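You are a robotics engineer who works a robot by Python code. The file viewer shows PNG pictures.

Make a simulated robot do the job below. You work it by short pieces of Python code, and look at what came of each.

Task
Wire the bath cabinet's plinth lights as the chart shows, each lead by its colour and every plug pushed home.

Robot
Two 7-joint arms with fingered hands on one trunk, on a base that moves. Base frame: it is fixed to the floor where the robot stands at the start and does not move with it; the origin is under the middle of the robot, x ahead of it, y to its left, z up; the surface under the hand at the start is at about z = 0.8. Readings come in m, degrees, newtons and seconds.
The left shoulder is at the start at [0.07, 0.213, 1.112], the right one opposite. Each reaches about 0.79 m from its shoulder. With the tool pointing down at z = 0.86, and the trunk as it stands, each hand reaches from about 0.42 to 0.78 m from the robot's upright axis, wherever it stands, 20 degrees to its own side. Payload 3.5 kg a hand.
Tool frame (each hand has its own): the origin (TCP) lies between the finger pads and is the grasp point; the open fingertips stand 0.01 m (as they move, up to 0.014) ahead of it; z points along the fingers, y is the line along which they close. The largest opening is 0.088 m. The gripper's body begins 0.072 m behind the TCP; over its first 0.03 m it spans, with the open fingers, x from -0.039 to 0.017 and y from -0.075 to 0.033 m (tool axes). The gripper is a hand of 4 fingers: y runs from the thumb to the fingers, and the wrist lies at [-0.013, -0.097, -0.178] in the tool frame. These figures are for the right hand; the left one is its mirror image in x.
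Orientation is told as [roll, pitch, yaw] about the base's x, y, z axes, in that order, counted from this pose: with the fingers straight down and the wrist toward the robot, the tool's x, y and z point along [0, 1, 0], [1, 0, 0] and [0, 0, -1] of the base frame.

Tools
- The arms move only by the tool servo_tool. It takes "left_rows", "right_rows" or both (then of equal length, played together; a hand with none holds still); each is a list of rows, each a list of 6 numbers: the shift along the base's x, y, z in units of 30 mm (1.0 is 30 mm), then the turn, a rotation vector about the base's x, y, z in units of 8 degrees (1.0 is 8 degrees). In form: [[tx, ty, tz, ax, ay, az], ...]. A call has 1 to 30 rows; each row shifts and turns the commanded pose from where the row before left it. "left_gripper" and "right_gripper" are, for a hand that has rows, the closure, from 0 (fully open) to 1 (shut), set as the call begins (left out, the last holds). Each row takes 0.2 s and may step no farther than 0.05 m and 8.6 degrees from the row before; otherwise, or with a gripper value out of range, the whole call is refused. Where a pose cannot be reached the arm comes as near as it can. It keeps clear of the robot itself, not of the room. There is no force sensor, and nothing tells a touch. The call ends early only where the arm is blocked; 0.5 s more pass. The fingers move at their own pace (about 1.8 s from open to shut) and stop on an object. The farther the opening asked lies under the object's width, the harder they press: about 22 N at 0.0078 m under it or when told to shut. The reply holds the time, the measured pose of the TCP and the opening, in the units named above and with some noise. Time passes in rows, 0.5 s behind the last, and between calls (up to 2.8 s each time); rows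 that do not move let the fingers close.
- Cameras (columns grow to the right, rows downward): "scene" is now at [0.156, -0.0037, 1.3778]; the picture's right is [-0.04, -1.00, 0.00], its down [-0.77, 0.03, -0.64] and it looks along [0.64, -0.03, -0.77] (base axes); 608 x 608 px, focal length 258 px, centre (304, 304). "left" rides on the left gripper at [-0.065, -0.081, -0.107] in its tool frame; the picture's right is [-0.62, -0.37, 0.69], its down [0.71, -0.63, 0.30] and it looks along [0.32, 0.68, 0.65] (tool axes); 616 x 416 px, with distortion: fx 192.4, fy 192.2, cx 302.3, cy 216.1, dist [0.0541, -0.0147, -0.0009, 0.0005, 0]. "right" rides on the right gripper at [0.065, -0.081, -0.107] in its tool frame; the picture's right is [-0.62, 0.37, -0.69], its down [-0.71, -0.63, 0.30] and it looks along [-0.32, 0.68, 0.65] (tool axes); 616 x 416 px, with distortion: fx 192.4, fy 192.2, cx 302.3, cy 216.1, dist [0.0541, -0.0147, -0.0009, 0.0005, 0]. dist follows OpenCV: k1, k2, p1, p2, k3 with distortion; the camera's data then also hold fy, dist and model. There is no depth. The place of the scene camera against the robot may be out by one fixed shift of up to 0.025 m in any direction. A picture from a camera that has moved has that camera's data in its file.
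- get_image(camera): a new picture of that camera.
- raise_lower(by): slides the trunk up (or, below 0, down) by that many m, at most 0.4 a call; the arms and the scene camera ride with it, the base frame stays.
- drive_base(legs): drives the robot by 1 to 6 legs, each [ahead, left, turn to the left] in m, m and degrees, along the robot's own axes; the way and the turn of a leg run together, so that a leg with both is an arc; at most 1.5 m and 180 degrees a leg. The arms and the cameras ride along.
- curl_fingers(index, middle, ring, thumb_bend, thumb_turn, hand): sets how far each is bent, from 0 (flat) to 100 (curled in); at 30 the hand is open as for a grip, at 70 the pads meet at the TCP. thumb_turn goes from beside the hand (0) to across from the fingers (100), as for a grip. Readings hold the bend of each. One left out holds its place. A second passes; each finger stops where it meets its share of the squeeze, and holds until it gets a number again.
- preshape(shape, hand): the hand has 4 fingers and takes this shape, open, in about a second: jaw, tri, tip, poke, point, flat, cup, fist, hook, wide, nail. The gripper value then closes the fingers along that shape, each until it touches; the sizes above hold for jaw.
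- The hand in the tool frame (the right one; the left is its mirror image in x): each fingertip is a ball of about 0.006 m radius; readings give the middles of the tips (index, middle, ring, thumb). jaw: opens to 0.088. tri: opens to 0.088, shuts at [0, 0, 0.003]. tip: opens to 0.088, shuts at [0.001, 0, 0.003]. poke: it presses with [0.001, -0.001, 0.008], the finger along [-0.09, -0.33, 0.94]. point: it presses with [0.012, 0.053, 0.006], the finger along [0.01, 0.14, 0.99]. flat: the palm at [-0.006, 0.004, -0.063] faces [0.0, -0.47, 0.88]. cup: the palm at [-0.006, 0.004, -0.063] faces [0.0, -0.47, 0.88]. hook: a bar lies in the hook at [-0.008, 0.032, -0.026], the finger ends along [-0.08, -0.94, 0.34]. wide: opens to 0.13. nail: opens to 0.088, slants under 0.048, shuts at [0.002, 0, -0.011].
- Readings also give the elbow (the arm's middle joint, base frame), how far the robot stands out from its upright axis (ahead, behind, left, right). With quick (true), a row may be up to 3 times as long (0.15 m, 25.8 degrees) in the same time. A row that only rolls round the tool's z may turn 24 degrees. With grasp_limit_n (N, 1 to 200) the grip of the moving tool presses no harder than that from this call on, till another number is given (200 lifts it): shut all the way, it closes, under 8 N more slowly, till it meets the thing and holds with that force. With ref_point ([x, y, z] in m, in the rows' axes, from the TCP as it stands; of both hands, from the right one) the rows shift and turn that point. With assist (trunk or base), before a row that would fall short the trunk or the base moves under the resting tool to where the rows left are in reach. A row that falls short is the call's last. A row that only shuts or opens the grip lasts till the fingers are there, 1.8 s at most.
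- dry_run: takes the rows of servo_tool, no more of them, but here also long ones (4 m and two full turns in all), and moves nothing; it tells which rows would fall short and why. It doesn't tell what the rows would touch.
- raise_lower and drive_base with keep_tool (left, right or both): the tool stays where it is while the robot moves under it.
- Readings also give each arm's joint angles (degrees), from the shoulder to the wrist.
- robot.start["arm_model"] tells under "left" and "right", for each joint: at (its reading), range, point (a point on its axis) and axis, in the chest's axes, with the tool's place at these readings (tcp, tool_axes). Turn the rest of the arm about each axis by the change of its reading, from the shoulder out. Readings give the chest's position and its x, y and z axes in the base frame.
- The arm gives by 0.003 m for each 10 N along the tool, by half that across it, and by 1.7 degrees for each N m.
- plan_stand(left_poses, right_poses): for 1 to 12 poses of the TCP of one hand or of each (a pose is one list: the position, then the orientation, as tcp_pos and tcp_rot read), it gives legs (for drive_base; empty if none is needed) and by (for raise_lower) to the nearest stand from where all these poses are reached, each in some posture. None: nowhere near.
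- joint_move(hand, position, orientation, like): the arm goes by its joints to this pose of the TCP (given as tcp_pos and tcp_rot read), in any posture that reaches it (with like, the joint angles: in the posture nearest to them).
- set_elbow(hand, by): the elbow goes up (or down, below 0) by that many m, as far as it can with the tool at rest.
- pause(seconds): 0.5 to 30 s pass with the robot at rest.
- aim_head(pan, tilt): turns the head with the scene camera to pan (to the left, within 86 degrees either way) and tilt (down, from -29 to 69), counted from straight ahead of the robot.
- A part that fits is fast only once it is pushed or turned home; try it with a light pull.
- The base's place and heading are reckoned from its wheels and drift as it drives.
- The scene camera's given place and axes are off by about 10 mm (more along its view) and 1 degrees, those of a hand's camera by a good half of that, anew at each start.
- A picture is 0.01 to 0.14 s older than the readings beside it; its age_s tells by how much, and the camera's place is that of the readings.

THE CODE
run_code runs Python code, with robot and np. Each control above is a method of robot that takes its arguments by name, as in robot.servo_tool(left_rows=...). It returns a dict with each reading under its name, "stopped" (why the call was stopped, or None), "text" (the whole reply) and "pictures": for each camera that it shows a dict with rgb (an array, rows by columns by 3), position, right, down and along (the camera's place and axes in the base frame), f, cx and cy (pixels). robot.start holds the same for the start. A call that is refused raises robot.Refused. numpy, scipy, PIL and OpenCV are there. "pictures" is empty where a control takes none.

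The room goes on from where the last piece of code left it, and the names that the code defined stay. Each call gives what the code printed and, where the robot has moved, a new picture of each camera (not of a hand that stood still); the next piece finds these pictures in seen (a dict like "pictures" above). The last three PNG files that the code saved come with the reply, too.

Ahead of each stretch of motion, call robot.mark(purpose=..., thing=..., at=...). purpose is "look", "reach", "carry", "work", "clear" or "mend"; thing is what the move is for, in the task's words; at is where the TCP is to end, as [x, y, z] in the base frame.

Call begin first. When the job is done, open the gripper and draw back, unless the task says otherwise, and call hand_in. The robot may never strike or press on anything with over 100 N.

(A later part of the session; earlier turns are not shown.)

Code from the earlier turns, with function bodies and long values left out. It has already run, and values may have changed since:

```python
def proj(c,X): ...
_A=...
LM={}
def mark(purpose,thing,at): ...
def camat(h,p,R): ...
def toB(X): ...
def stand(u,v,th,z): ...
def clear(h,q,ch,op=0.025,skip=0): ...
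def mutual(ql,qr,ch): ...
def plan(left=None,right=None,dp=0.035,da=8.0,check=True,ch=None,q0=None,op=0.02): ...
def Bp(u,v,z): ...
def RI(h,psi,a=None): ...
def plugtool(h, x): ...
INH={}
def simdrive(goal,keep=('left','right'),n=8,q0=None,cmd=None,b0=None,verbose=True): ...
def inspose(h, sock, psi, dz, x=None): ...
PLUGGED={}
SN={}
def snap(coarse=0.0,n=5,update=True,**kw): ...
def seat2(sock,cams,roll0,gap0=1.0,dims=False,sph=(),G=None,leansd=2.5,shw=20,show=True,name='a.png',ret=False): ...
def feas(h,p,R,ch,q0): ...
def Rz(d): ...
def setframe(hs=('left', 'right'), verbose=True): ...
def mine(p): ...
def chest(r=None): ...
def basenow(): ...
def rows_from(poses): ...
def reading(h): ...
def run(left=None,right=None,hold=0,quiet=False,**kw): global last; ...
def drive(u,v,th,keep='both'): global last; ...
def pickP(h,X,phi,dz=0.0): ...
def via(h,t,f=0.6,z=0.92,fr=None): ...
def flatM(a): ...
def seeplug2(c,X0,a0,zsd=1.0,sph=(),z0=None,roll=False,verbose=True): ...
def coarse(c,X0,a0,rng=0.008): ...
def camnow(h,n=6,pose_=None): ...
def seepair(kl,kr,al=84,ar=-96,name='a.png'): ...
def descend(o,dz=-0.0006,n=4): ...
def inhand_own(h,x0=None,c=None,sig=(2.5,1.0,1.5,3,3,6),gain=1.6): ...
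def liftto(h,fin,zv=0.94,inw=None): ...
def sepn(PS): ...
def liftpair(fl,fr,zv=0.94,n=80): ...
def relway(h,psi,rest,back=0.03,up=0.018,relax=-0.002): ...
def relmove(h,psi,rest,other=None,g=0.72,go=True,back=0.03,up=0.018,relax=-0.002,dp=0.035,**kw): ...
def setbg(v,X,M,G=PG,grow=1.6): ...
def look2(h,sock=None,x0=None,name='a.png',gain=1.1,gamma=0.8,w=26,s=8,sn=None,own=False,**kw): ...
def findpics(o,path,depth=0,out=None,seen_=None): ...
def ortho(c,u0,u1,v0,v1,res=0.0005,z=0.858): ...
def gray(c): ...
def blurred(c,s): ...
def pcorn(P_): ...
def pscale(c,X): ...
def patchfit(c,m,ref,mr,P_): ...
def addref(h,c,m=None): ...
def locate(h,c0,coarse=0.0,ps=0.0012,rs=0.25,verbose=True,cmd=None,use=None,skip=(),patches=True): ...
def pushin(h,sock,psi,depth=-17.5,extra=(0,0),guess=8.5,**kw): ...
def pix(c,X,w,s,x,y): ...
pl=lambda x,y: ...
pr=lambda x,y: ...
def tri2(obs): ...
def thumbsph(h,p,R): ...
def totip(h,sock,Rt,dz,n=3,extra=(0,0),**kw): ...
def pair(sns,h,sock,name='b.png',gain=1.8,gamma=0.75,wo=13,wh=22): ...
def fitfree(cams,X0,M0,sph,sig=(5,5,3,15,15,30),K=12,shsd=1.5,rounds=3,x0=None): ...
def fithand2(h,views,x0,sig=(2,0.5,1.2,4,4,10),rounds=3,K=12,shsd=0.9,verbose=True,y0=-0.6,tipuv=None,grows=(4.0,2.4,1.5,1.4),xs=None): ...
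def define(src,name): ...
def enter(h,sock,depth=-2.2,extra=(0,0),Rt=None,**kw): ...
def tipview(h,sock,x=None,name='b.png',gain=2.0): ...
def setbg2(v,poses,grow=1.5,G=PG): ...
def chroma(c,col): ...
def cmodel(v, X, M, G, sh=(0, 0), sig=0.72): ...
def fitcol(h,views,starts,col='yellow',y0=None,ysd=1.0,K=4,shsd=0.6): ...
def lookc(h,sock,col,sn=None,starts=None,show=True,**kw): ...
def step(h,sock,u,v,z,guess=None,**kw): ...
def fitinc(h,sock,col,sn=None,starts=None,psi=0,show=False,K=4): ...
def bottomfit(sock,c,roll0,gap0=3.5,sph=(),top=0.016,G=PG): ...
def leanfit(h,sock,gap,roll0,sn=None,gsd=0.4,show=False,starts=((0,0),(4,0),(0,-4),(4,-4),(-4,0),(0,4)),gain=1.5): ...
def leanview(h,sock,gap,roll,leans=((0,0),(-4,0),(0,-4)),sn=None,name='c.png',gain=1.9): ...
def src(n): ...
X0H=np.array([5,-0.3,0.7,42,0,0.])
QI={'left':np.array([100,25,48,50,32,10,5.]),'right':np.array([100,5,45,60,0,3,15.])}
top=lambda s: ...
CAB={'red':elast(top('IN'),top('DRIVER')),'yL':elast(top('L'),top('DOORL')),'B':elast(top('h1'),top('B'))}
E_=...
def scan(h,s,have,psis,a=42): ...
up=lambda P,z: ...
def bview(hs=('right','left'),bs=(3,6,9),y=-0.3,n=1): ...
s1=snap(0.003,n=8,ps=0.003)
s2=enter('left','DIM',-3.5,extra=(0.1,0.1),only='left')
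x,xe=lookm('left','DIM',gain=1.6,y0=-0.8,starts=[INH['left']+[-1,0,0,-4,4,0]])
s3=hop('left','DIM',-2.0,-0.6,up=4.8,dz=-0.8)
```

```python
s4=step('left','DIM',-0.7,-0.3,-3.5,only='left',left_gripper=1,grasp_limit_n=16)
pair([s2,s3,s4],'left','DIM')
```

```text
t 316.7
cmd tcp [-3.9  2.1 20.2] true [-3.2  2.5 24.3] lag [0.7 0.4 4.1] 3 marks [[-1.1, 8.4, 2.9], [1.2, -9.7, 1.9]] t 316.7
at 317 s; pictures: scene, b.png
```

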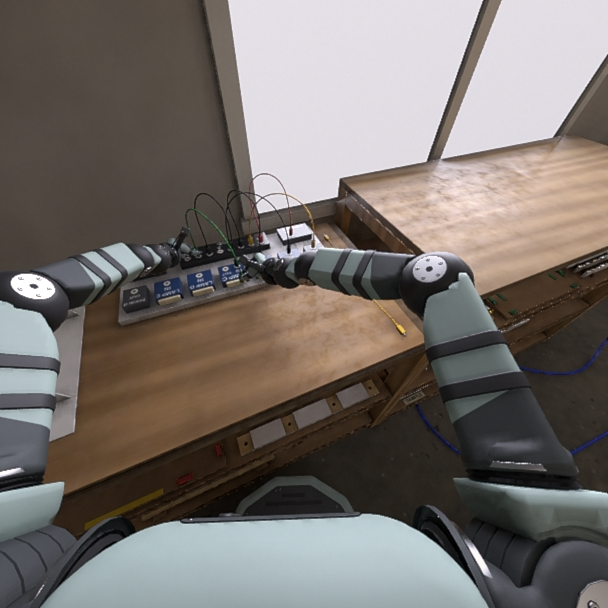

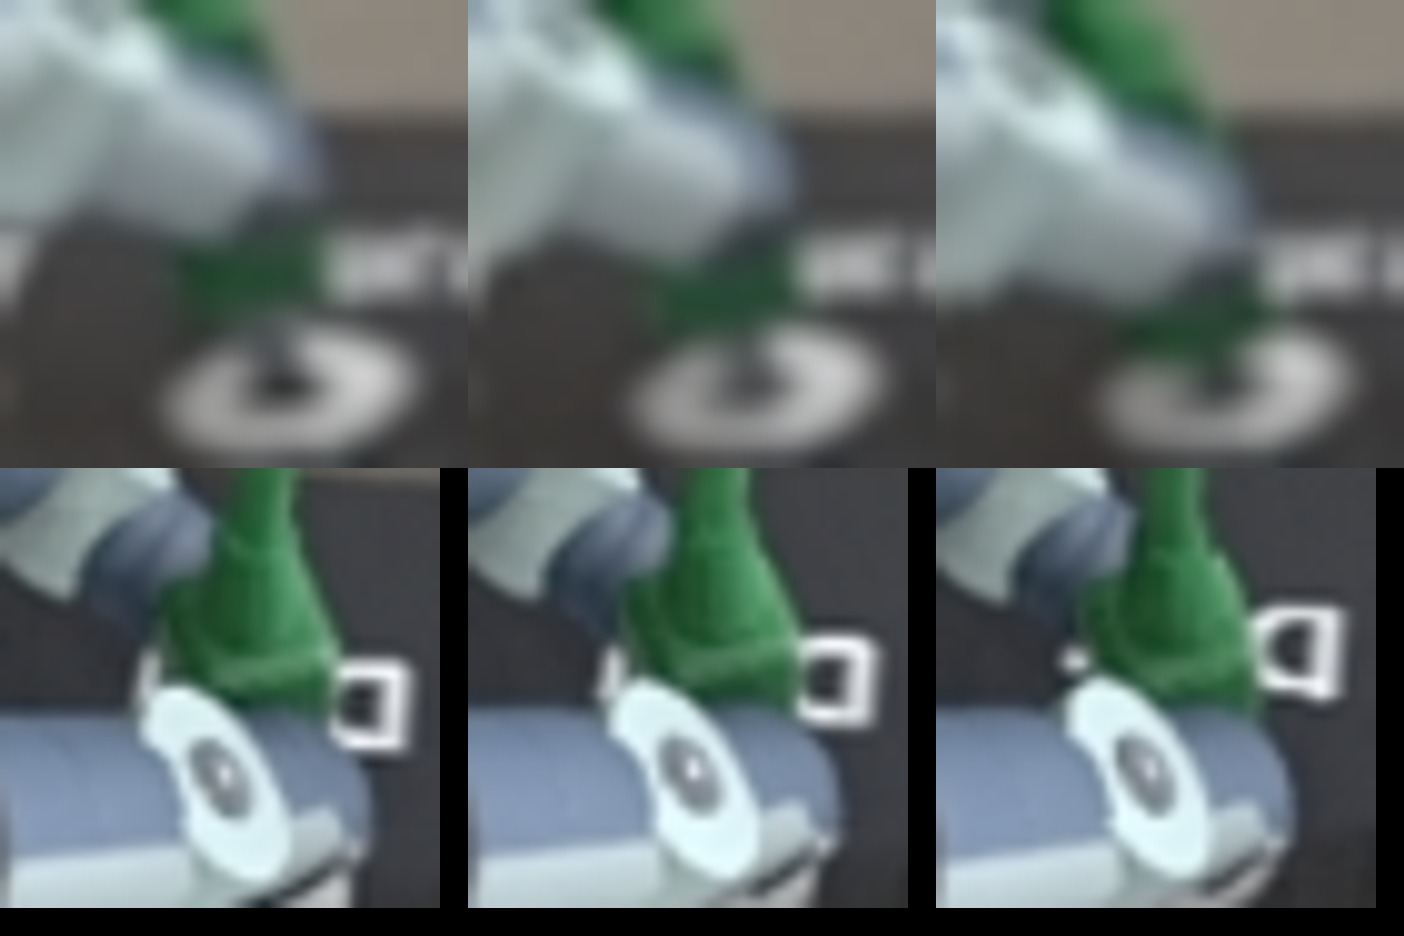

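```python
s5=stroke('left','DIM',0.6,0.0,-12.0)
pair([s3,s4,s5],'left','DIM')
p,R=SN['left']['p'],SN['left']['R'];X,M=plugtool('left',INH['left']);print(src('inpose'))
w=toB(R@M[:,1]);print('roll az',np.degrees(np.arctan2(w[1],w[0])))
```

```text
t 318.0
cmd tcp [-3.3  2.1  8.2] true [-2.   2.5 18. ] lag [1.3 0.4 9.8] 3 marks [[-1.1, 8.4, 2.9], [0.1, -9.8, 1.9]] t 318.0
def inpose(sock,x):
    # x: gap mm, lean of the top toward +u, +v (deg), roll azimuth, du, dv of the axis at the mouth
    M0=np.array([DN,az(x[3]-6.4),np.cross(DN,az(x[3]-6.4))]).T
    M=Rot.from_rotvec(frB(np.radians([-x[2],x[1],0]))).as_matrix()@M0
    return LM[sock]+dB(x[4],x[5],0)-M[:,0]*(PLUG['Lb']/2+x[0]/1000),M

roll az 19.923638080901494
at 318 s; pictures: scene, left, b.png
```

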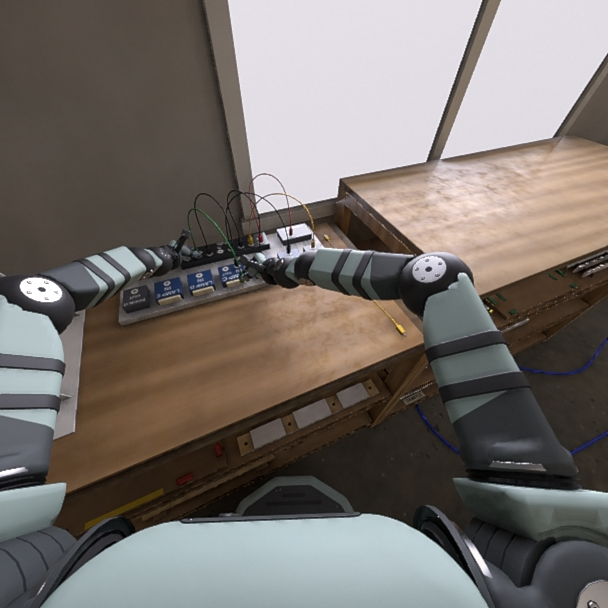

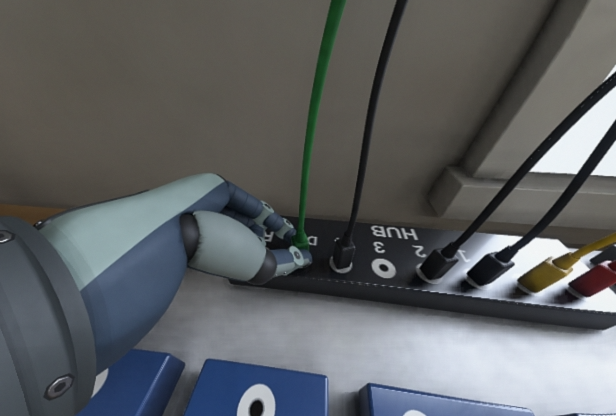

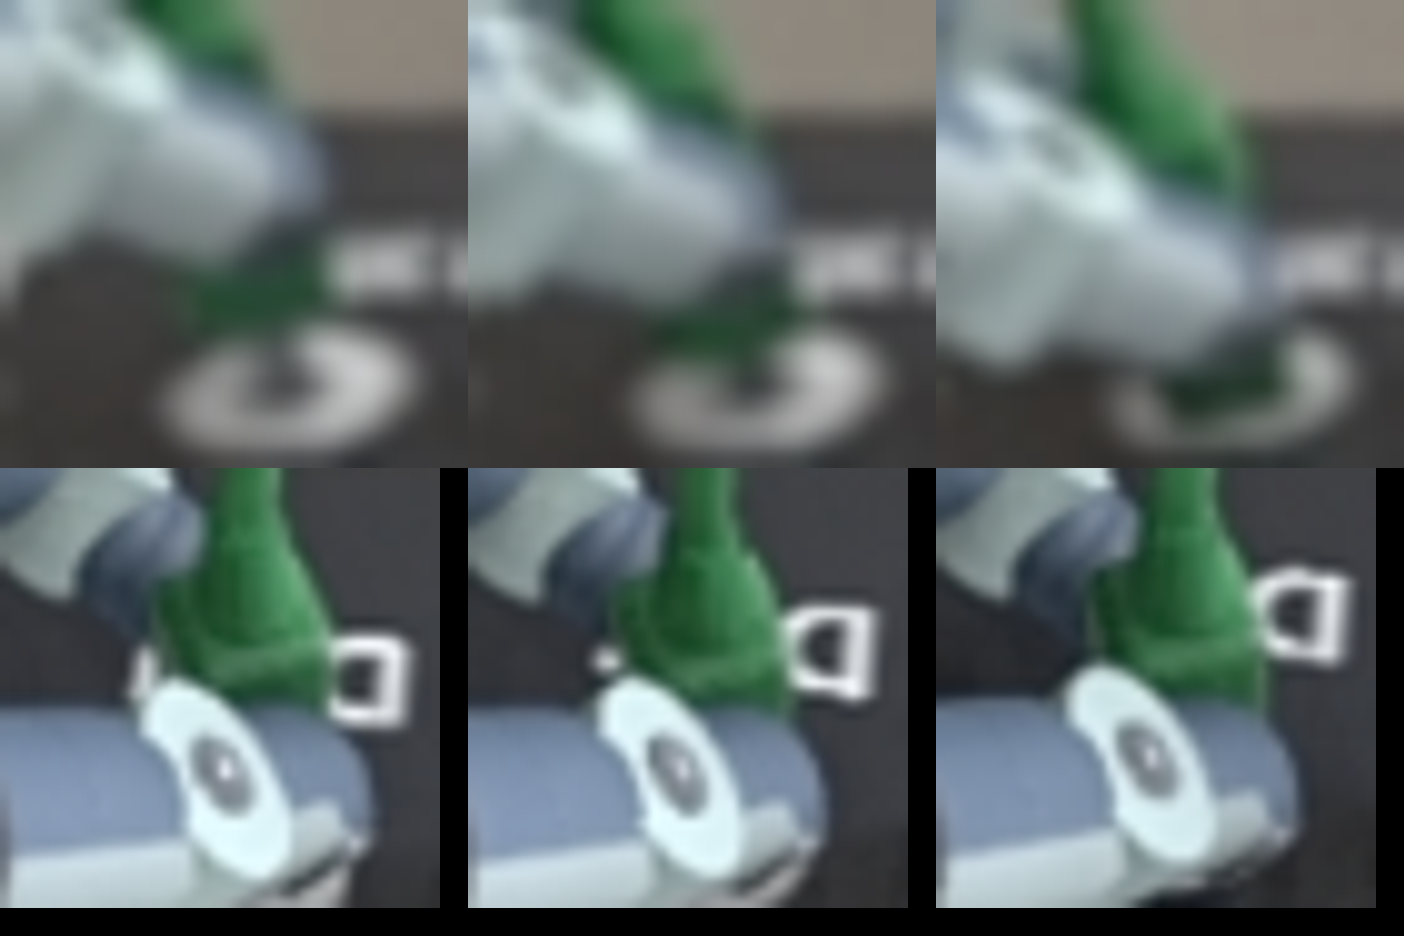

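```python
leanview('left','DIM',1.0,28)
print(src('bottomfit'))
```

```text
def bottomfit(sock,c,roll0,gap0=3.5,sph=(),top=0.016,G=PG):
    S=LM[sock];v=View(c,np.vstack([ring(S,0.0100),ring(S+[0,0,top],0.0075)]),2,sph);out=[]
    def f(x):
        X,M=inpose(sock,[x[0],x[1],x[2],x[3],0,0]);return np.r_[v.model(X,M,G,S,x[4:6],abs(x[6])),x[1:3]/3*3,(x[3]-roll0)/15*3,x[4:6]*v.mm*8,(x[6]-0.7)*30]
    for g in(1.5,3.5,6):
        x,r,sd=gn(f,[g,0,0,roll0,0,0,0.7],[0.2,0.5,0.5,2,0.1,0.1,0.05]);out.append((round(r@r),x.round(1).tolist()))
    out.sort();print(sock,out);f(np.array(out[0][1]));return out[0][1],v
at 318 s; pictures: c.png
```

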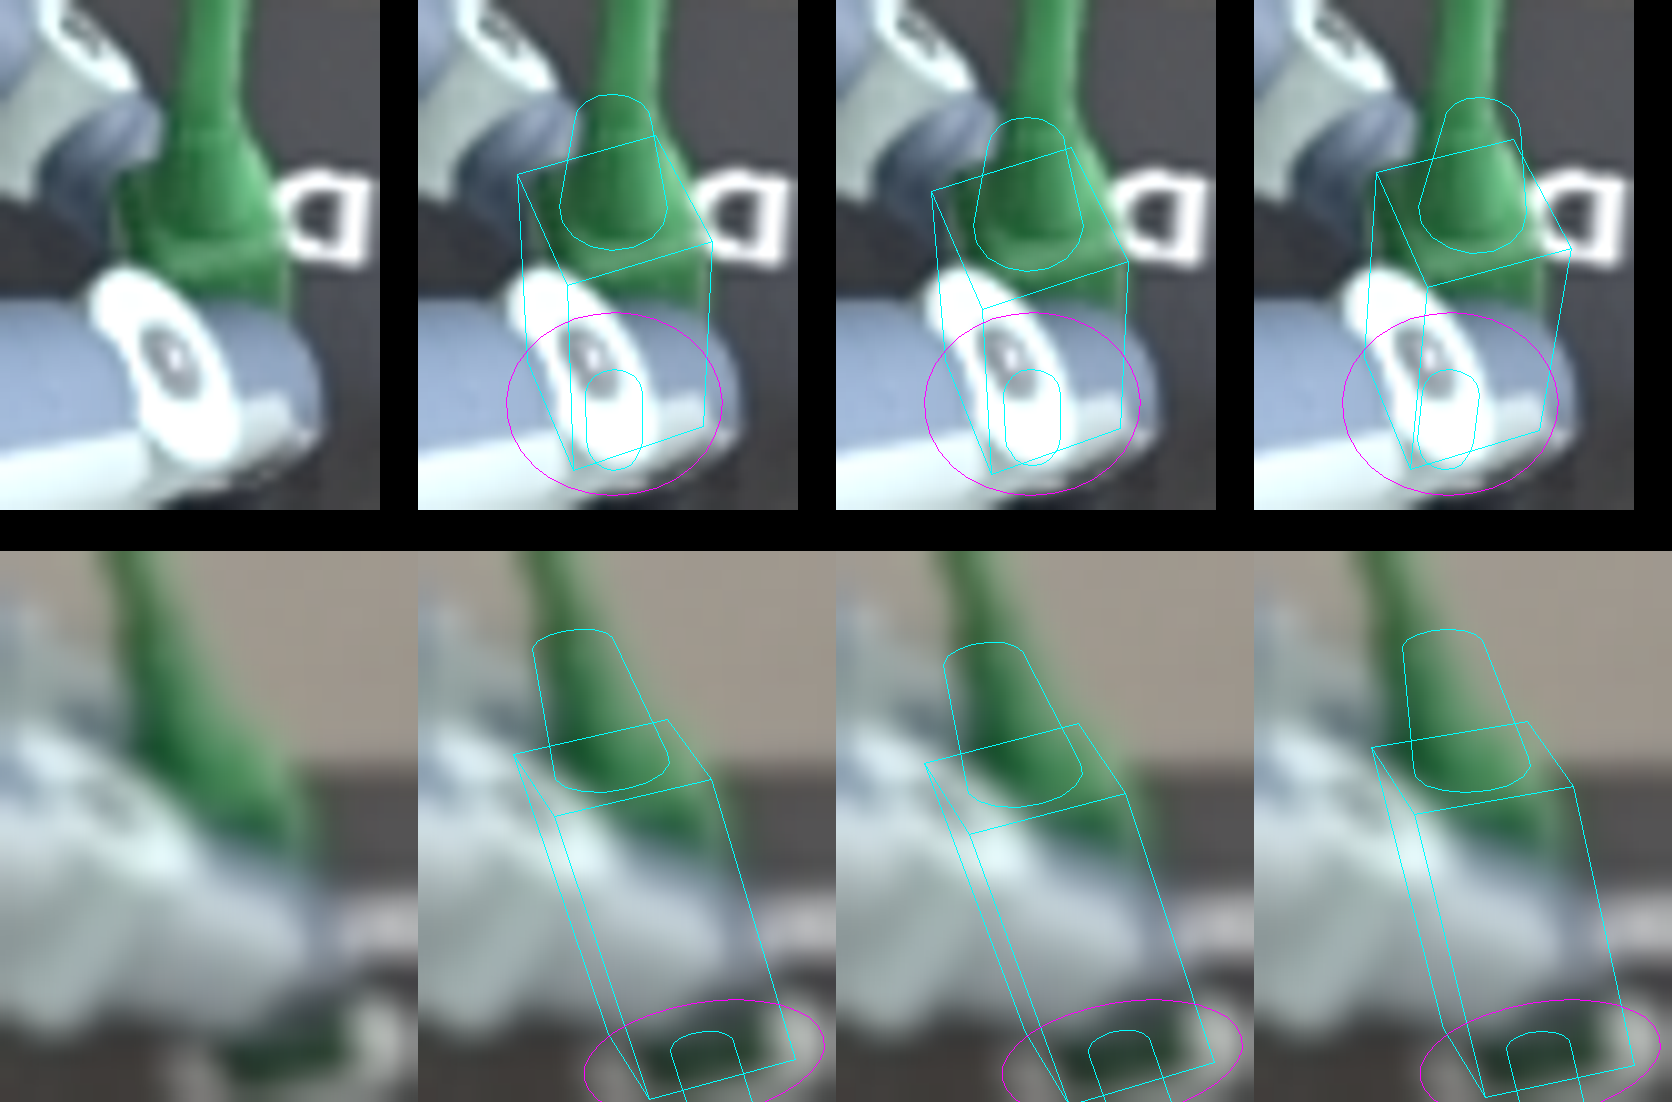

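```python
s6=step('left','DIM',1.0,0.3,12.5,guess=1.0,only='left')
pair([s4,s5,s6],'left','DIM')
leanview('left','DIM',1.0,28)
```

```text
t 319.2
cmd tcp [-2.3  2.4 20.7] true [-1.7  2.5 18.8] lag [ 0.6  0.1 -1.9] 4 marks [[-1.1, 8.4, 2.9], [1.9, -10.0, 1.5]] t 319.2
at 319 s; pictures: scene, b.png, c.png
```

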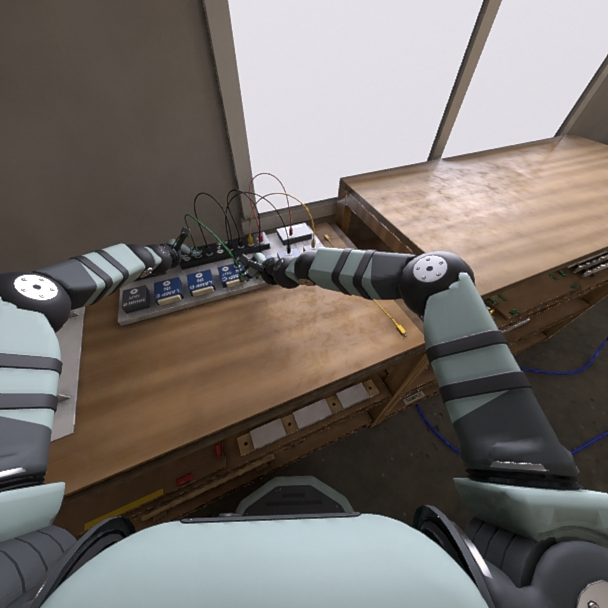

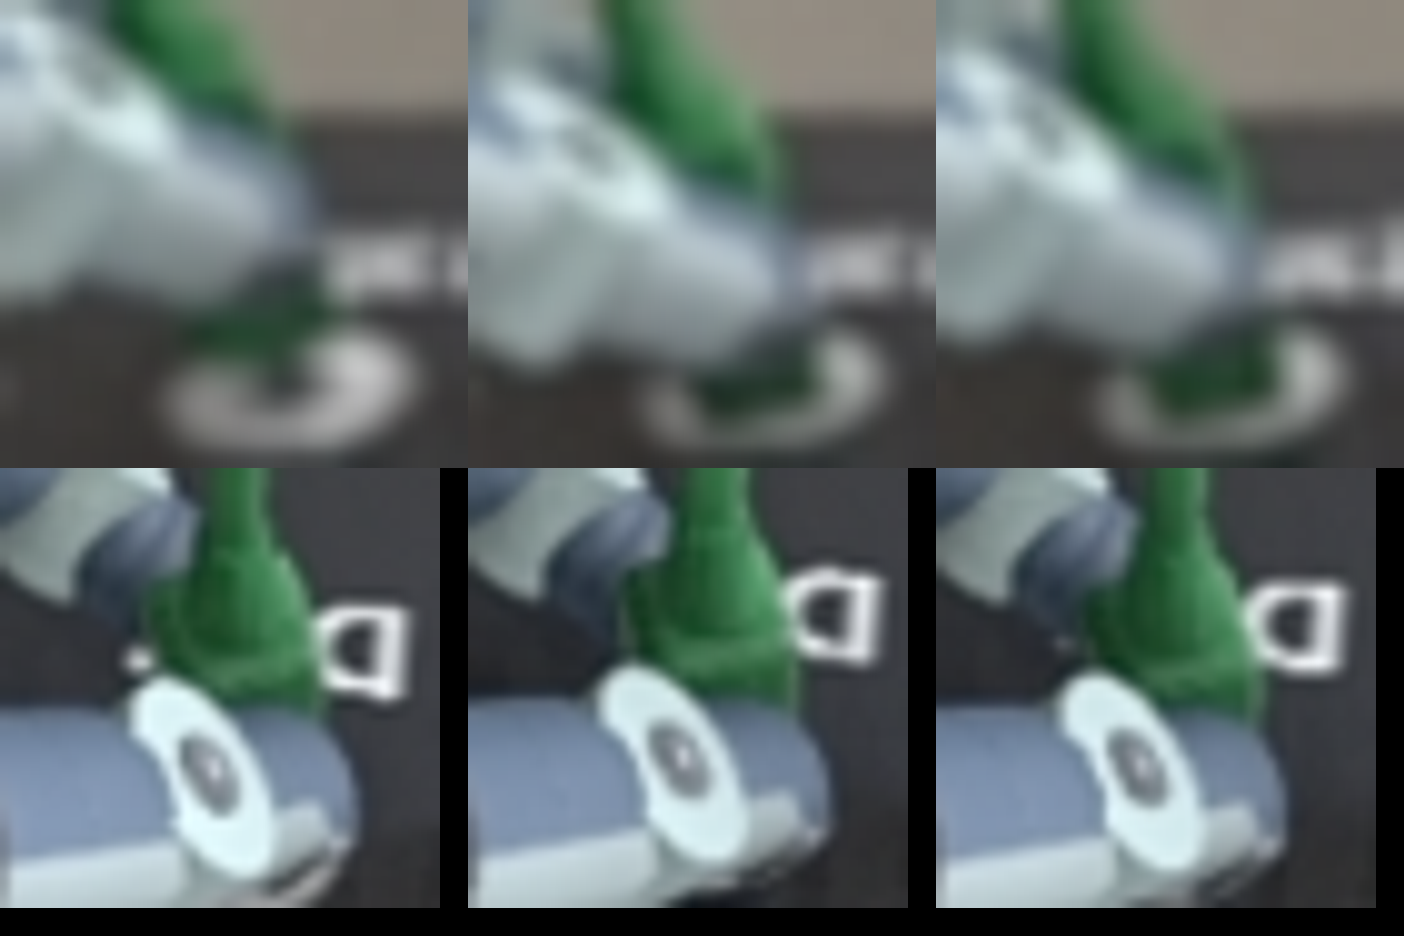

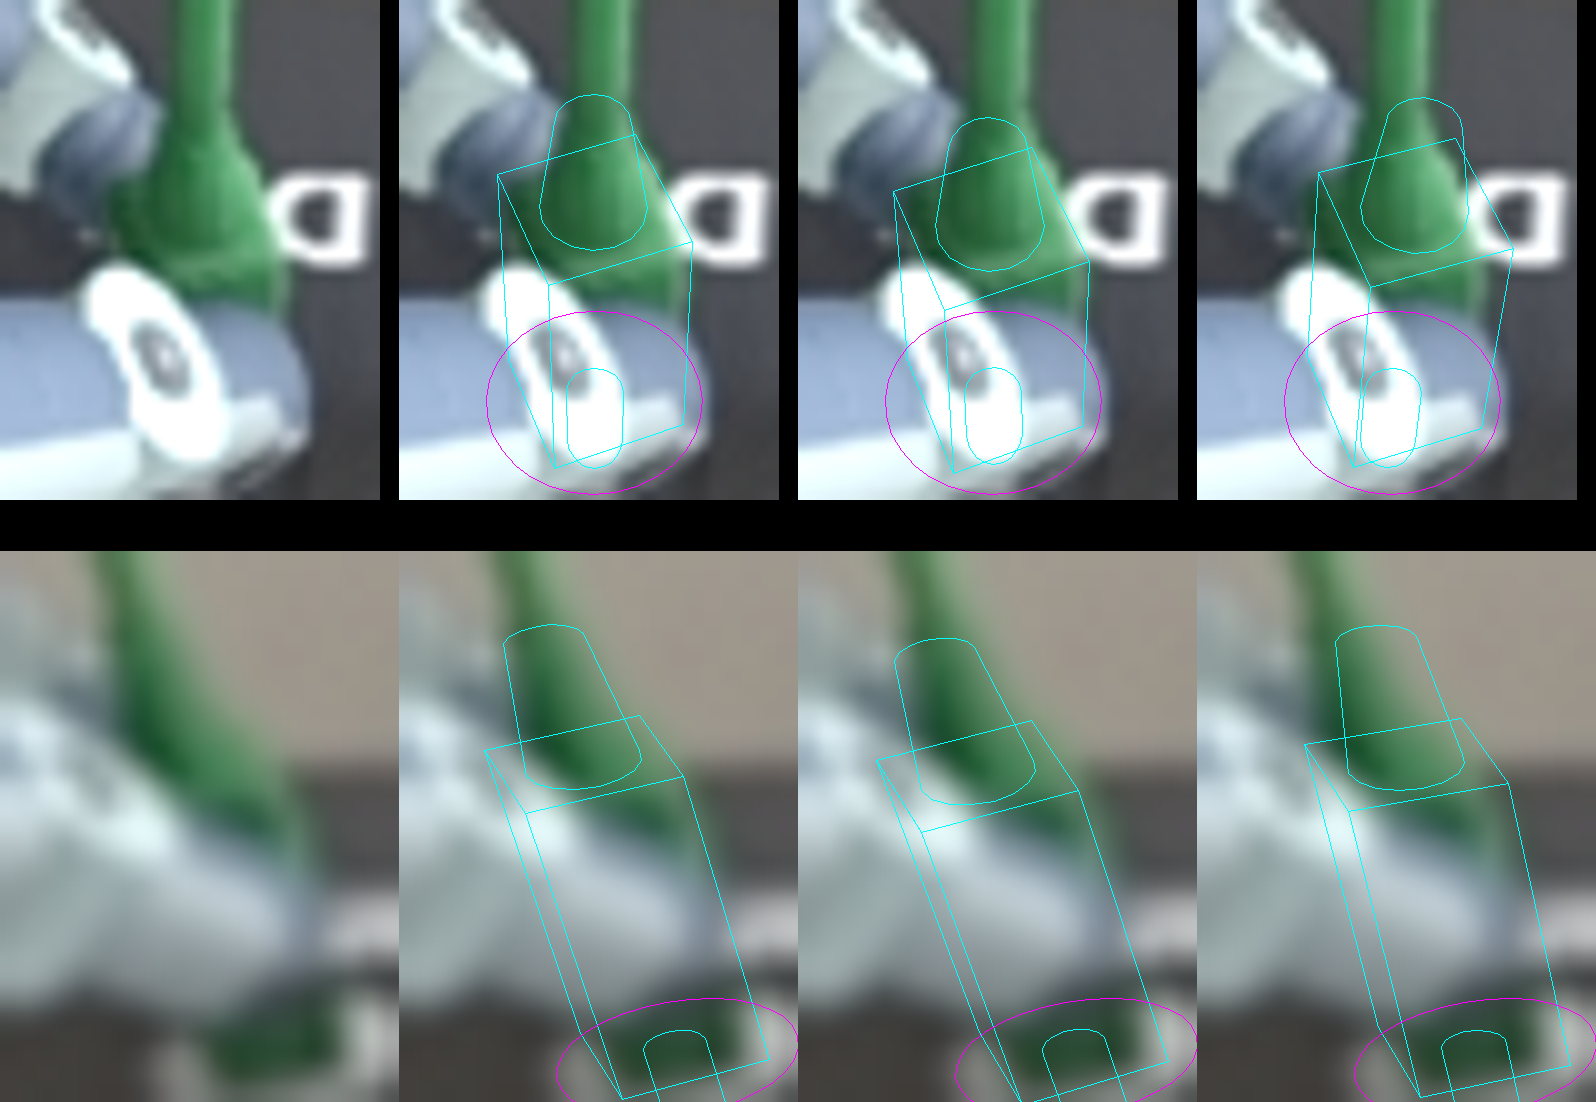

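```python
PLUGGED.add('DIM') if isinstance(PLUGGED,set) else PLUGGED.append('DIM')
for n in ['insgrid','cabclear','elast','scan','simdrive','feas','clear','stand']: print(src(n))
print(list(CAB.keys()),list(E_.keys()))
```

```text
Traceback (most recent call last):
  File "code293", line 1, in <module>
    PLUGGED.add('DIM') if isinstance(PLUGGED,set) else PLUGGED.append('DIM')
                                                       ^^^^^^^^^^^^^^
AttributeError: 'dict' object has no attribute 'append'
at 319 s; pictures: none, as the robot has not moved
```

```python
PLUGGED['DIM']='green'
scan('right','DIMMER',['g'],[45,55,62,68,75,85])
scan('left','DIMMER',['g'],[-45,-60,-75])
insgrid('right','DIMMER',[50,60,70],[0.14,0.18,0.22,0.26,0.30,0.36,0.42],[-20,-10,0,10,20,30])
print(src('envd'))
```

```text
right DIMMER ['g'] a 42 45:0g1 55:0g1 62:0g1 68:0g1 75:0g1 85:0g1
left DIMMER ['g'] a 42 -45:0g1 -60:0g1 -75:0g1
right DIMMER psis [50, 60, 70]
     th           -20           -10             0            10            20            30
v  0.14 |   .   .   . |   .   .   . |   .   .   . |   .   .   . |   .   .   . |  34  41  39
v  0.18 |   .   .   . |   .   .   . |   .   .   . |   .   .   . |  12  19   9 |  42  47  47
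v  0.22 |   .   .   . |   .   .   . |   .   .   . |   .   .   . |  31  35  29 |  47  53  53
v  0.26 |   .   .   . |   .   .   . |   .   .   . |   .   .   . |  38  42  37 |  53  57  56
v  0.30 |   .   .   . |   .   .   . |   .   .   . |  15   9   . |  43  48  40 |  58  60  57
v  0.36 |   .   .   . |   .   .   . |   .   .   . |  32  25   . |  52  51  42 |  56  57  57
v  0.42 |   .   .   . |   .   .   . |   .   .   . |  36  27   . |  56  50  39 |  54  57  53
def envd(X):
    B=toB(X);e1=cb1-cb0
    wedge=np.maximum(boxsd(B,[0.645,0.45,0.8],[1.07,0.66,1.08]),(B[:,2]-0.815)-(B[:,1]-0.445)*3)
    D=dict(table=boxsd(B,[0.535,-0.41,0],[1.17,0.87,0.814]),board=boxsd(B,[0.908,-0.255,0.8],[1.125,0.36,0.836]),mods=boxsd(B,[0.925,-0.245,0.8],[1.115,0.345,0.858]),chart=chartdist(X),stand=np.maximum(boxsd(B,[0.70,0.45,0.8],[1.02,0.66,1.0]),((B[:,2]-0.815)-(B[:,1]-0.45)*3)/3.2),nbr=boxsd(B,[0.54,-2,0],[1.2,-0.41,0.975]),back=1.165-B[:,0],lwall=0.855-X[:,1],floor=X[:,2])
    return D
at 319 s; pictures: none, as the robot has not moved
```

```python
g=E_['g'];print(toB(g[0]).round(3),toB(g[-1]).round(3))
half=g[:14] if np.linalg.norm(g[0]-LM['DIM'])<np.linalg.norm(g[-1]-LM['DIM']) else g[::-1][:14]
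E_['gh']=half
scan('right','DIMMER',['gh'],[35,45,50,55,62,68,75])
for ps in(45,55,65):
    P_=inspose('right','DIMMER',ps,-0.008,X0H)
    for st in((0.24,0.22,22),(0.24,0.26,22),(0.24,0.22,30),(0.24,0.30,18)):
        ch=stand(*st,1.097);ok,q,mg=feas('right',*P_,ch,QI['right'])
        o_=[]
        for pl,hl in(((0.93,0.39,0.905),-70),((0.90,0.37,0.90),-60),((0.885,0.31,0.90),-60),((0.90,0.34,0.90),-40),((0.95,0.38,0.90),-45)):
            okl,ql,ml=feas('left',Bp(*pl),RI('left',hl),ch,QI['left']);o_.append((okl,int(ml),clear('left',ql,ch)[:2],mutual(ql,q,ch)))
        print(ps,st,ok,int(mg),clear('right',q,ch,skip=2),o_)
```

```text
[1.07  0.135 0.892] [1.071 0.275 0.892]
right DIMMER ['gh'] a 42 35:75gh9 45:69gh9 50:66gh9 55:63gh9 62:59gh9 68:55gh9 75:49gh10
45 (0.24, 0.22, 22) True 32 (0.011, 'mods', 7) [(np.True_, 18, (-0.049, 'chart'), 0.09), (np.True_, 25, (-0.04, 'chart'), 0.06), (np.True_, 20, (-0.004, 'chart'), 0.016), (np.True_, 16, (0.014, 'chart'), 0.0), (np.True_, 13, (-0.013, 'chart'), 0.04)]
45 (0.24, 0.26, 22) True 39 (0.012, 'mods', 7) [(np.True_, 15, (-0.043, 'chart'), 0.091), (np.True_, 20, (-0.045, 'chart'), 0.062), (np.True_, 15, (-0.012, 'chart'), 0.018), (np.True_, 10, (0.01, 'chart'), 0.003), (np.True_, 7, (-0.016, 'chart'), 0.041)]
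45 (0.24, 0.22, 30) True 45 (0.012, 'mods', 7) [(np.False_, 3, (-0.027, 'chart'), 0.09), (np.True_, 11, (-0.025, 'chart'), 0.063), (np.True_, 7, (0.014, 'chart'), 0.02), (np.True_, 4, (0.031, 'chart'), 0.004), (np.False_, 3, (0.01, 'chart'), 0.044)]
45 (0.24, 0.3, 18) True 38 (0.011, 'mods', 7) [(np.True_, 19, (-0.048, 'chart'), 0.092), (np.True_, 21, (-0.047, 'chart'), 0.062), (np.True_, 18, (-0.028, 'chart'), 0.017), (np.True_, 11, (-0.007, 'chart'), 0.002), (np.True_, 10, (-0.034, 'chart'), 0.042)]
55 (0.24, 0.22, 22) True 38 (0.011, 'mods', 7) [(np.True_, 18, (-0.049, 'chart'), 0.123), (np.True_, 25, (-0.04, 'chart'), 0.1), (np.True_, 20, (-0.004, 'chart'), 0.051), (np.True_, 16, (0.014, 'chart'), 0.039), (np.True_, 13, (-0.013, 'chart'), 0.077)]
55 (0.24, 0.26, 22) True 45 (0.011, 'mods', 7) [(np.True_, 15, (-0.043, 'chart'), 0.123), (np.True_, 20, (-0.045, 'chart'), 0.101), (np.True_, 15, (-0.012, 'chart'), 0.053), (np.True_, 10, (0.01, 'chart'), 0.04), (np.True_, 7, (-0.016, 'chart'), 0.077)]
55 (0.24, 0.22, 30) True 50 (0.011, 'mods', 7) [(np.False_, 3, (-0.027, 'chart'), 0.125), (np.True_, 11, (-0.025, 'chart'), 0.102), (np.True_, 7, (0.014, 'chart'), 0.055), (np.True_, 4, (0.031, 'chart'), 0.042), (np.False_, 3, (0.01, 'chart'), 0.083)]
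55 (0.24, 0.3, 18) True 43 (0.011, 'mods', 7) [(np.True_, 19, (-0.048, 'chart'), 0.123), (np.True_, 21, (-0.047, 'chart'), 0.099), (np.True_, 18, (-0.028, 'chart'), 0.05), (np.True_, 11, (-0.007, 'chart'), 0.038), (np.True_, 10, (-0.034, 'chart'), 0.076)]
65 (0.24, 0.22, 22) True 40 (0.011, 'mods', 7) [(np.True_, 18, (-0.049, 'chart'), 0.135), (np.True_, 25, (-0.04, 'chart'), 0.134), (np.True_, 20, (-0.004, 'chart'), 0.084), (np.True_, 16, (0.014, 'chart'), 0.073), (np.True_, 13, (-0.013, 'chart'), 0.094)]
65 (0.24, 0.26, 22) True 46 (0.011, 'mods', 7) [(np.True_, 15, (-0.043, 'chart'), 0.135), (np.True_, 20, (-0.045, 'chart'), 0.134), (np.True_, 15, (-0.012, 'chart'), 0.085), (np.True_, 10, (0.01, 'chart'), 0.073), (np.True_, 7, (-0.016, 'chart'), 0.094)]
65 (0.24, 0.22, 30) True 55 (0.011, 'mods', 7) [(np.False_, 3, (-0.027, 'chart'), 0.136), (np.True_, 11, (-0.025, 'chart'), 0.134), (np.True_, 7, (0.014, 'chart'), 0.09), (np.True_, 4, (0.031, 'chart'), 0.078), (np.False_, 3, (0.01, 'chart'), 0.111)]
65 (0.24, 0.3, 18) True 42 (0.011, 'mods', 7) [(np.True_, 19, (-0.048, 'chart'), 0.135), (np.True_, 21, (-0.047, 'chart'), 0.131), (np.True_, 18, (-0.028, 'chart'), 0.079), (np.True_, 11, (-0.007, 'chart'), 0.07), (np.True_, 10, (-0.034, 'chart'), 0.094)]
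at 319 s; pictures: none, as the robot has not moved
```

```python
res=[]
S=LM['DIMMER']
P_=inspose('right','DIMMER',65,-0.008,X0H)
for st in((0.24,0.18,25),(0.24,0.22,24),(0.24,0.16,30)):
    ch=stand(*st,1.097);ok,q,mg=feas('right',*P_,ch,QI['right'])
    for u in(0.88,0.92,0.96):
      for v in(0.28,0.31,0.34,0.37):
        for hl in(-25,-35,-45,-55):
            Pl=(Bp(u,v,0.90),RI('left',hl));okl,ql,ml=feas('left',*Pl,ch,np.array(last['left_joint angles']))
            if not okl or ml<6: continue
            cl=clear('left',ql,ch,op=0.03)[0];mu=mutual(ql,q,ch)
            if cl<0.02 or mu<0.035: continue
            c=camat('left',*Pl);uv=proj(c,S);d=toB(S-c['position'])
            res.append((round(np.linalg.norm(d),3),st,int(mg),u,v,hl,int(ml),cl,mu,uv.round(0).tolist(),d.round(3).tolist()))
for r in sorted(res)[:25]: print(r)
```

```text
(np.float64(0.269), (0.24, 0.18, 25), 40, 0.92, 0.34, -25, 8, 0.036, 0.045, [429.0, 227.0], [0.216, 0.002, -0.161])
(np.float64(0.27), (0.24, 0.18, 25), 40, 0.92, 0.37, -25, 12, 0.037, 0.075, [460.0, 241.0], [0.216, -0.028, -0.161])
(np.float64(0.27), (0.24, 0.22, 24), 45, 0.92, 0.37, -25, 8, 0.026, 0.076, [460.0, 241.0], [0.216, -0.028, -0.161])
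(np.float64(0.278), (0.24, 0.18, 25), 40, 0.92, 0.34, -35, 10, 0.035, 0.06, [408.0, 212.0], [0.226, -0.011, -0.161])
(np.float64(0.278), (0.24, 0.22, 24), 45, 0.92, 0.34, -35, 10, 0.024, 0.061, [408.0, 212.0], [0.226, -0.011, -0.161])
(np.float64(0.28), (0.24, 0.16, 30), 47, 0.92, 0.37, -35, 8, 0.038, 0.092, [435.0, 222.0], [0.226, -0.041, -0.161])
(np.float64(0.28), (0.24, 0.18, 25), 40, 0.92, 0.37, -35, 14, 0.022, 0.09, [435.0, 222.0], [0.226, -0.041, -0.161])
(np.float64(0.284), (0.24, 0.18, 25), 40, 0.92, 0.31, -45, 11, 0.034, 0.047, [365.0, 196.0], [0.235, 0.005, -0.161])
(np.float64(0.284), (0.24, 0.22, 24), 45, 0.92, 0.31, -45, 8, 0.031, 0.048, [365.0, 196.0], [0.235, 0.005, -0.161])
(np.float64(0.285), (0.24, 0.16, 30), 47, 0.92, 0.34, -45, 7, 0.035, 0.079, [388.0, 201.0], [0.235, -0.025, -0.161])
(np.float64(0.285), (0.24, 0.18, 25), 40, 0.92, 0.34, -45, 12, 0.026, 0.076, [388.0, 201.0], [0.235, -0.025, -0.161])
(np.float64(0.289), (0.24, 0.16, 30), 47, 0.92, 0.37, -45, 9, 0.024, 0.108, [412.0, 207.0], [0.235, -0.055, -0.161])
(np.float64(0.289), (0.24, 0.18, 25), 40, 0.92, 0.31, -55, 11, 0.027, 0.064, [347.0, 190.0], [0.24, -0.01, -0.161])
(np.float64(0.29), (0.24, 0.18, 25), 40, 0.92, 0.28, -55, 8, 0.034, 0.035, [326.0, 187.0], [0.24, 0.02, -0.161])
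(np.float64(0.29), (0.24, 0.22, 24), 45, 0.92, 0.28, -55, 6, 0.033, 0.036, [326.0, 187.0], [0.24, 0.02, -0.161])
(np.float64(0.292), (0.24, 0.16, 30), 47, 0.92, 0.34, -55, 6, 0.029, 0.096, [368.0, 193.0], [0.24, -0.04, -0.161])
(np.float64(0.302), (0.24, 0.16, 30), 47, 0.88, 0.34, -25, 11, 0.048, 0.061, [440.0, 210.0], [0.256, 0.002, -0.161])
(np.float64(0.302), (0.24, 0.18, 25), 40, 0.88, 0.34, -25, 15, 0.048, 0.058, [440.0, 210.0], [0.256, 0.002, -0.161])
(np.float64(0.302), (0.24, 0.22, 24), 45, 0.88, 0.34, -25, 10, 0.041, 0.058, [440.0, 210.0], [0.256, 0.002, -0.161])
(np.float64(0.303), (0.24, 0.16, 30), 47, 0.88, 0.37, -25, 15, 0.044, 0.089, [469.0, 222.0], [0.256, -0.028, -0.161])
(np.float64(0.303), (0.24, 0.18, 25), 40, 0.88, 0.37, -25, 18, 0.035, 0.085, [469.0, 222.0], [0.256, -0.028, -0.161])
(np.float64(0.303), (0.24, 0.22, 24), 45, 0.88, 0.37, -25, 15, 0.021, 0.086, [469.0, 222.0], [0.256, -0.028, -0.161])
(np.float64(0.311), (0.24, 0.16, 30), 47, 0.88, 0.34, -35, 16, 0.044, 0.078, [415.0, 196.0], [0.266, -0.011, -0.161])
(np.float64(0.311), (0.24, 0.18, 25), 40, 0.88, 0.34, -35, 19, 0.034, 0.074, [415.0, 196.0], [0.266, -0.011, -0.161])
(np.float64(0.311), (0.24, 0.22, 24), 45, 0.88, 0.34, -35, 16, 0.02, 0.075, [415.0, 196.0], [0.266, -0.011, -0.161])
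at 319 s; pictures: none, as the robot has not moved
```

```python
goal=(0.24,0.18,24,1.097)
for OL,OR in (((Bp(0.90,0.33,0.905),RI('left',-42)),(Bp(0.90,0.12,0.915),RI('right',65))),((Bp(0.90,0.33,0.905),RI('left',-42)),(Bp(0.89,0.08,0.915),RI('right',60)))):
    PS=relmove('left',-62,[(Bp(0.97,0.26,0.925),RI('left',-52)),OL],other=[OR],go=False,back=0.035,up=0.02,relax=-0.001)
    q0={h:plan.Q[h][-1] for h in plan.Q}
    q,ch=simdrive(goal,q0=q0,cmd={'left':OL,'right':OR})
    print(mutual(q['left'],q['right'],ch))
print(_A['left'][5])
```

```text
left rows 9 ikerr [0.    0.001] clear (0.011, 'chart', 20, 9) end (0.011, 'chart', 20) q [143, 65, 15, 117, 29, 43, 25] min [101, 25, 15, 53, 10, 6, 20] max [143, 65, 34, 117, 29, 43, 25]
right rows 9 ikerr [0. 0.] clear (0.048, 'mods', 2, 1) end (0.058, 'mods', 7) q [101, -9, 61, 61, 20, 11, 9] min [101, -9, 57, 61, 14, 11, 5] max [101, 4, 61, 70, 20, 11, 9]
left cables (0.033, 'Ci', 1, 1)
right cables (0.06, 'Ci', 2, 3)
mutual (0.123, 6)
every row is in reach
 drive left err 0.0 (0.013, 'chart', 20, np.float64(0.0)) [106.  -9.  49.  64.  27.  18.  32.]
 drive right err 0.0 (0.058, 'mods', 7, np.float64(0.0)) [123.  69.  42. 113.  24.  33.   3.]
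0.127
left rows 9 ikerr [0.    0.001] clear (0.011, 'chart', 20, 9) end (0.011, 'chart', 20) q [143, 65, 15, 117, 29, 43, 25] min [101, 25, 15, 53, 10, 6, 20] max [143, 65, 34, 117, 29, 43, 25]
right rows 9 ikerr [0. 0.] clear (0.048, 'mods', 2, 1) end (0.065, 'mods', 7) q [103, -3, 61, 70, 23, 17, 12] min [101, -3, 57, 70, 14, 11, 5] max [103, 4, 61, 70, 23, 17, 12]
left cables (0.033, 'Ci', 1, 1)
right cables (0.063, 'Ci', 2, 4)
mutual (0.14, 0)
every row is in reach
 drive left err 0.0 (0.013, 'chart', 20, np.float64(0.0)) [106.  -9.  49.  64.  27.  18.  32.]
 drive right err 0.0 (0.065, 'mods', 2, np.float64(0.0)) [125.  77.  43. 117.  28.  37.   2.]
0.159
[[ -66.  170.]
 [ -21.  147.]
 [-147.  147.]
 [   2.  144.]
 [ -84.   84.]
 [ -98.   98.]
 [-172.  172.]]
at 319 s; pictures: scene
```

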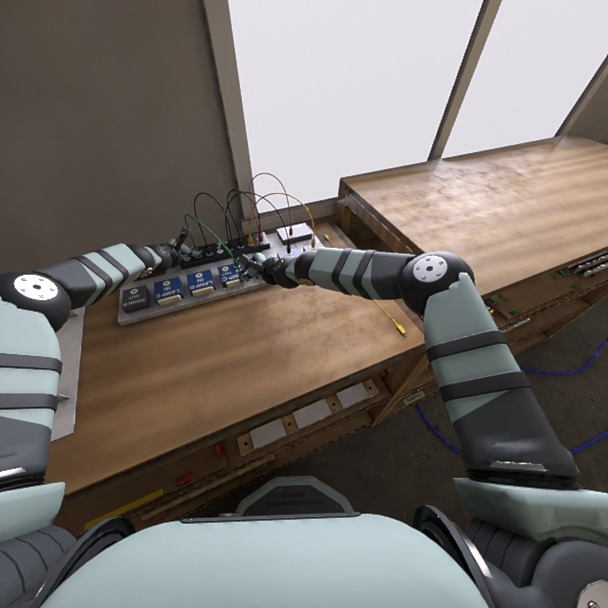

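```python
OL=(Bp(0.915,0.295,0.91),RI('left',-44));OR=(Bp(0.91,0.125,0.915),RI('right',65))
PS=relmove('left',-62,[(Bp(0.975,0.24,0.925),RI('left',-53)),OL],other=[OR],go=False,back=0.035,up=0.02,relax=-0.001)
q0={h:plan.Q[h][-1] for h in plan.Q}
q,ch=simdrive(goal,q0=q0,cmd={'left':OL,'right':OR});print(mutual(q['left'],q['right'],ch))
```

```text
left rows 8 ikerr [0.    0.001] clear (0.017, 'mods', 7, 1) end (0.037, 'chart', 19) q [136, 57, 21, 113, 30, 42, 31] min [101, 25, 21, 53, 10, 6, 21] max [136, 57, 34, 113, 30, 42, 31]
right rows 8 ikerr [0. 0.] clear (0.048, 'mods', 2, 1) end (0.053, 'mods', 7) q [100, -12, 61, 55, 20, 8, 8] min [100, -12, 57, 55, 14, 8, 5] max [101, 4, 61, 70, 20, 11, 8]
left cables (0.033, 'Ci', 1, 1)
right cables (0.055, 'Ci', 4, 4)
mutual (0.09, 7)
every row is in reach
 drive left err 0.0 (0.039, 'chart', 19, np.float64(0.0)) [104. -15.  49.  55.  27.  14.  31.]
 drive right err 0.0 (0.053, 'mods', 7, np.float64(0.0)) [122.  66.  43. 110.  23.  32.   4.]
0.09
at 319 s; pictures: scene
```

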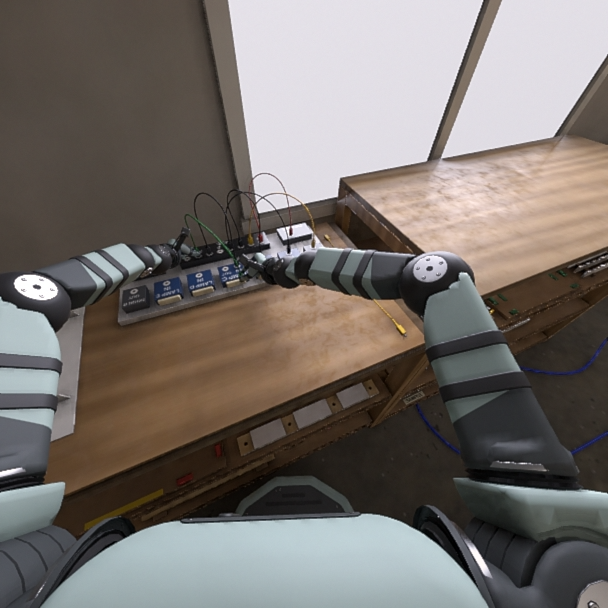

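```python
goal=(0.24,0.17,22,1.097)
mark('clear','green plug in hub DIM',OL[0])
run(**PS,left_gripper=0.72)
sn=snap(0.005,n=8,ps=0.003)
seat2('DIM',[sn['left']['c'],sn['right']['c']],28)
```

```text
left cmd B [0.915 0.295 0.91 ] read-cmd [1.5 0.6 4.3] rot [-0.3 -0.3  0. ] tips [[-0.5, 17.9, 3.2], [0.4, -19.5, 2.9]] q [137, 58, 22, 114, 31, 42, 31]
right cmd B [0.91  0.125 0.915] read-cmd [-0.2  0.4 -0.9] rot [-0.1 -0.2 -0.3] tips [[0.9, 9.3, 3.1], [-0.5, -10.8, 1.9]] q [100, -12, 60, 56, 20, 9, 9]
t 321.8
left loc d [ 0.8 -0.   3.9] [-0.23 -0.25  0.08] sd [0.44 0.27 0.67] E DIMMER R h3 h3t dn+1 rms 0.07
right loc d [-0.8 -0.  -0.4] [-0.08  0.02 -0.3 ] sd [0.17 0.19 0.28] DOORR E D DIMMER R h3 et dt rt h3t dn+1 en-1 en+1 hubn-1 rms 0.07
DIM gap 1.28 lean u -0.9 v 1.5 roll 24 sd [0.11 0.39 0.17] shift [ 0.   -0.    0.67  0.06  0.03  0.82] {} cost 2126
at 322 s; pictures: scene, right, left, a.png
```

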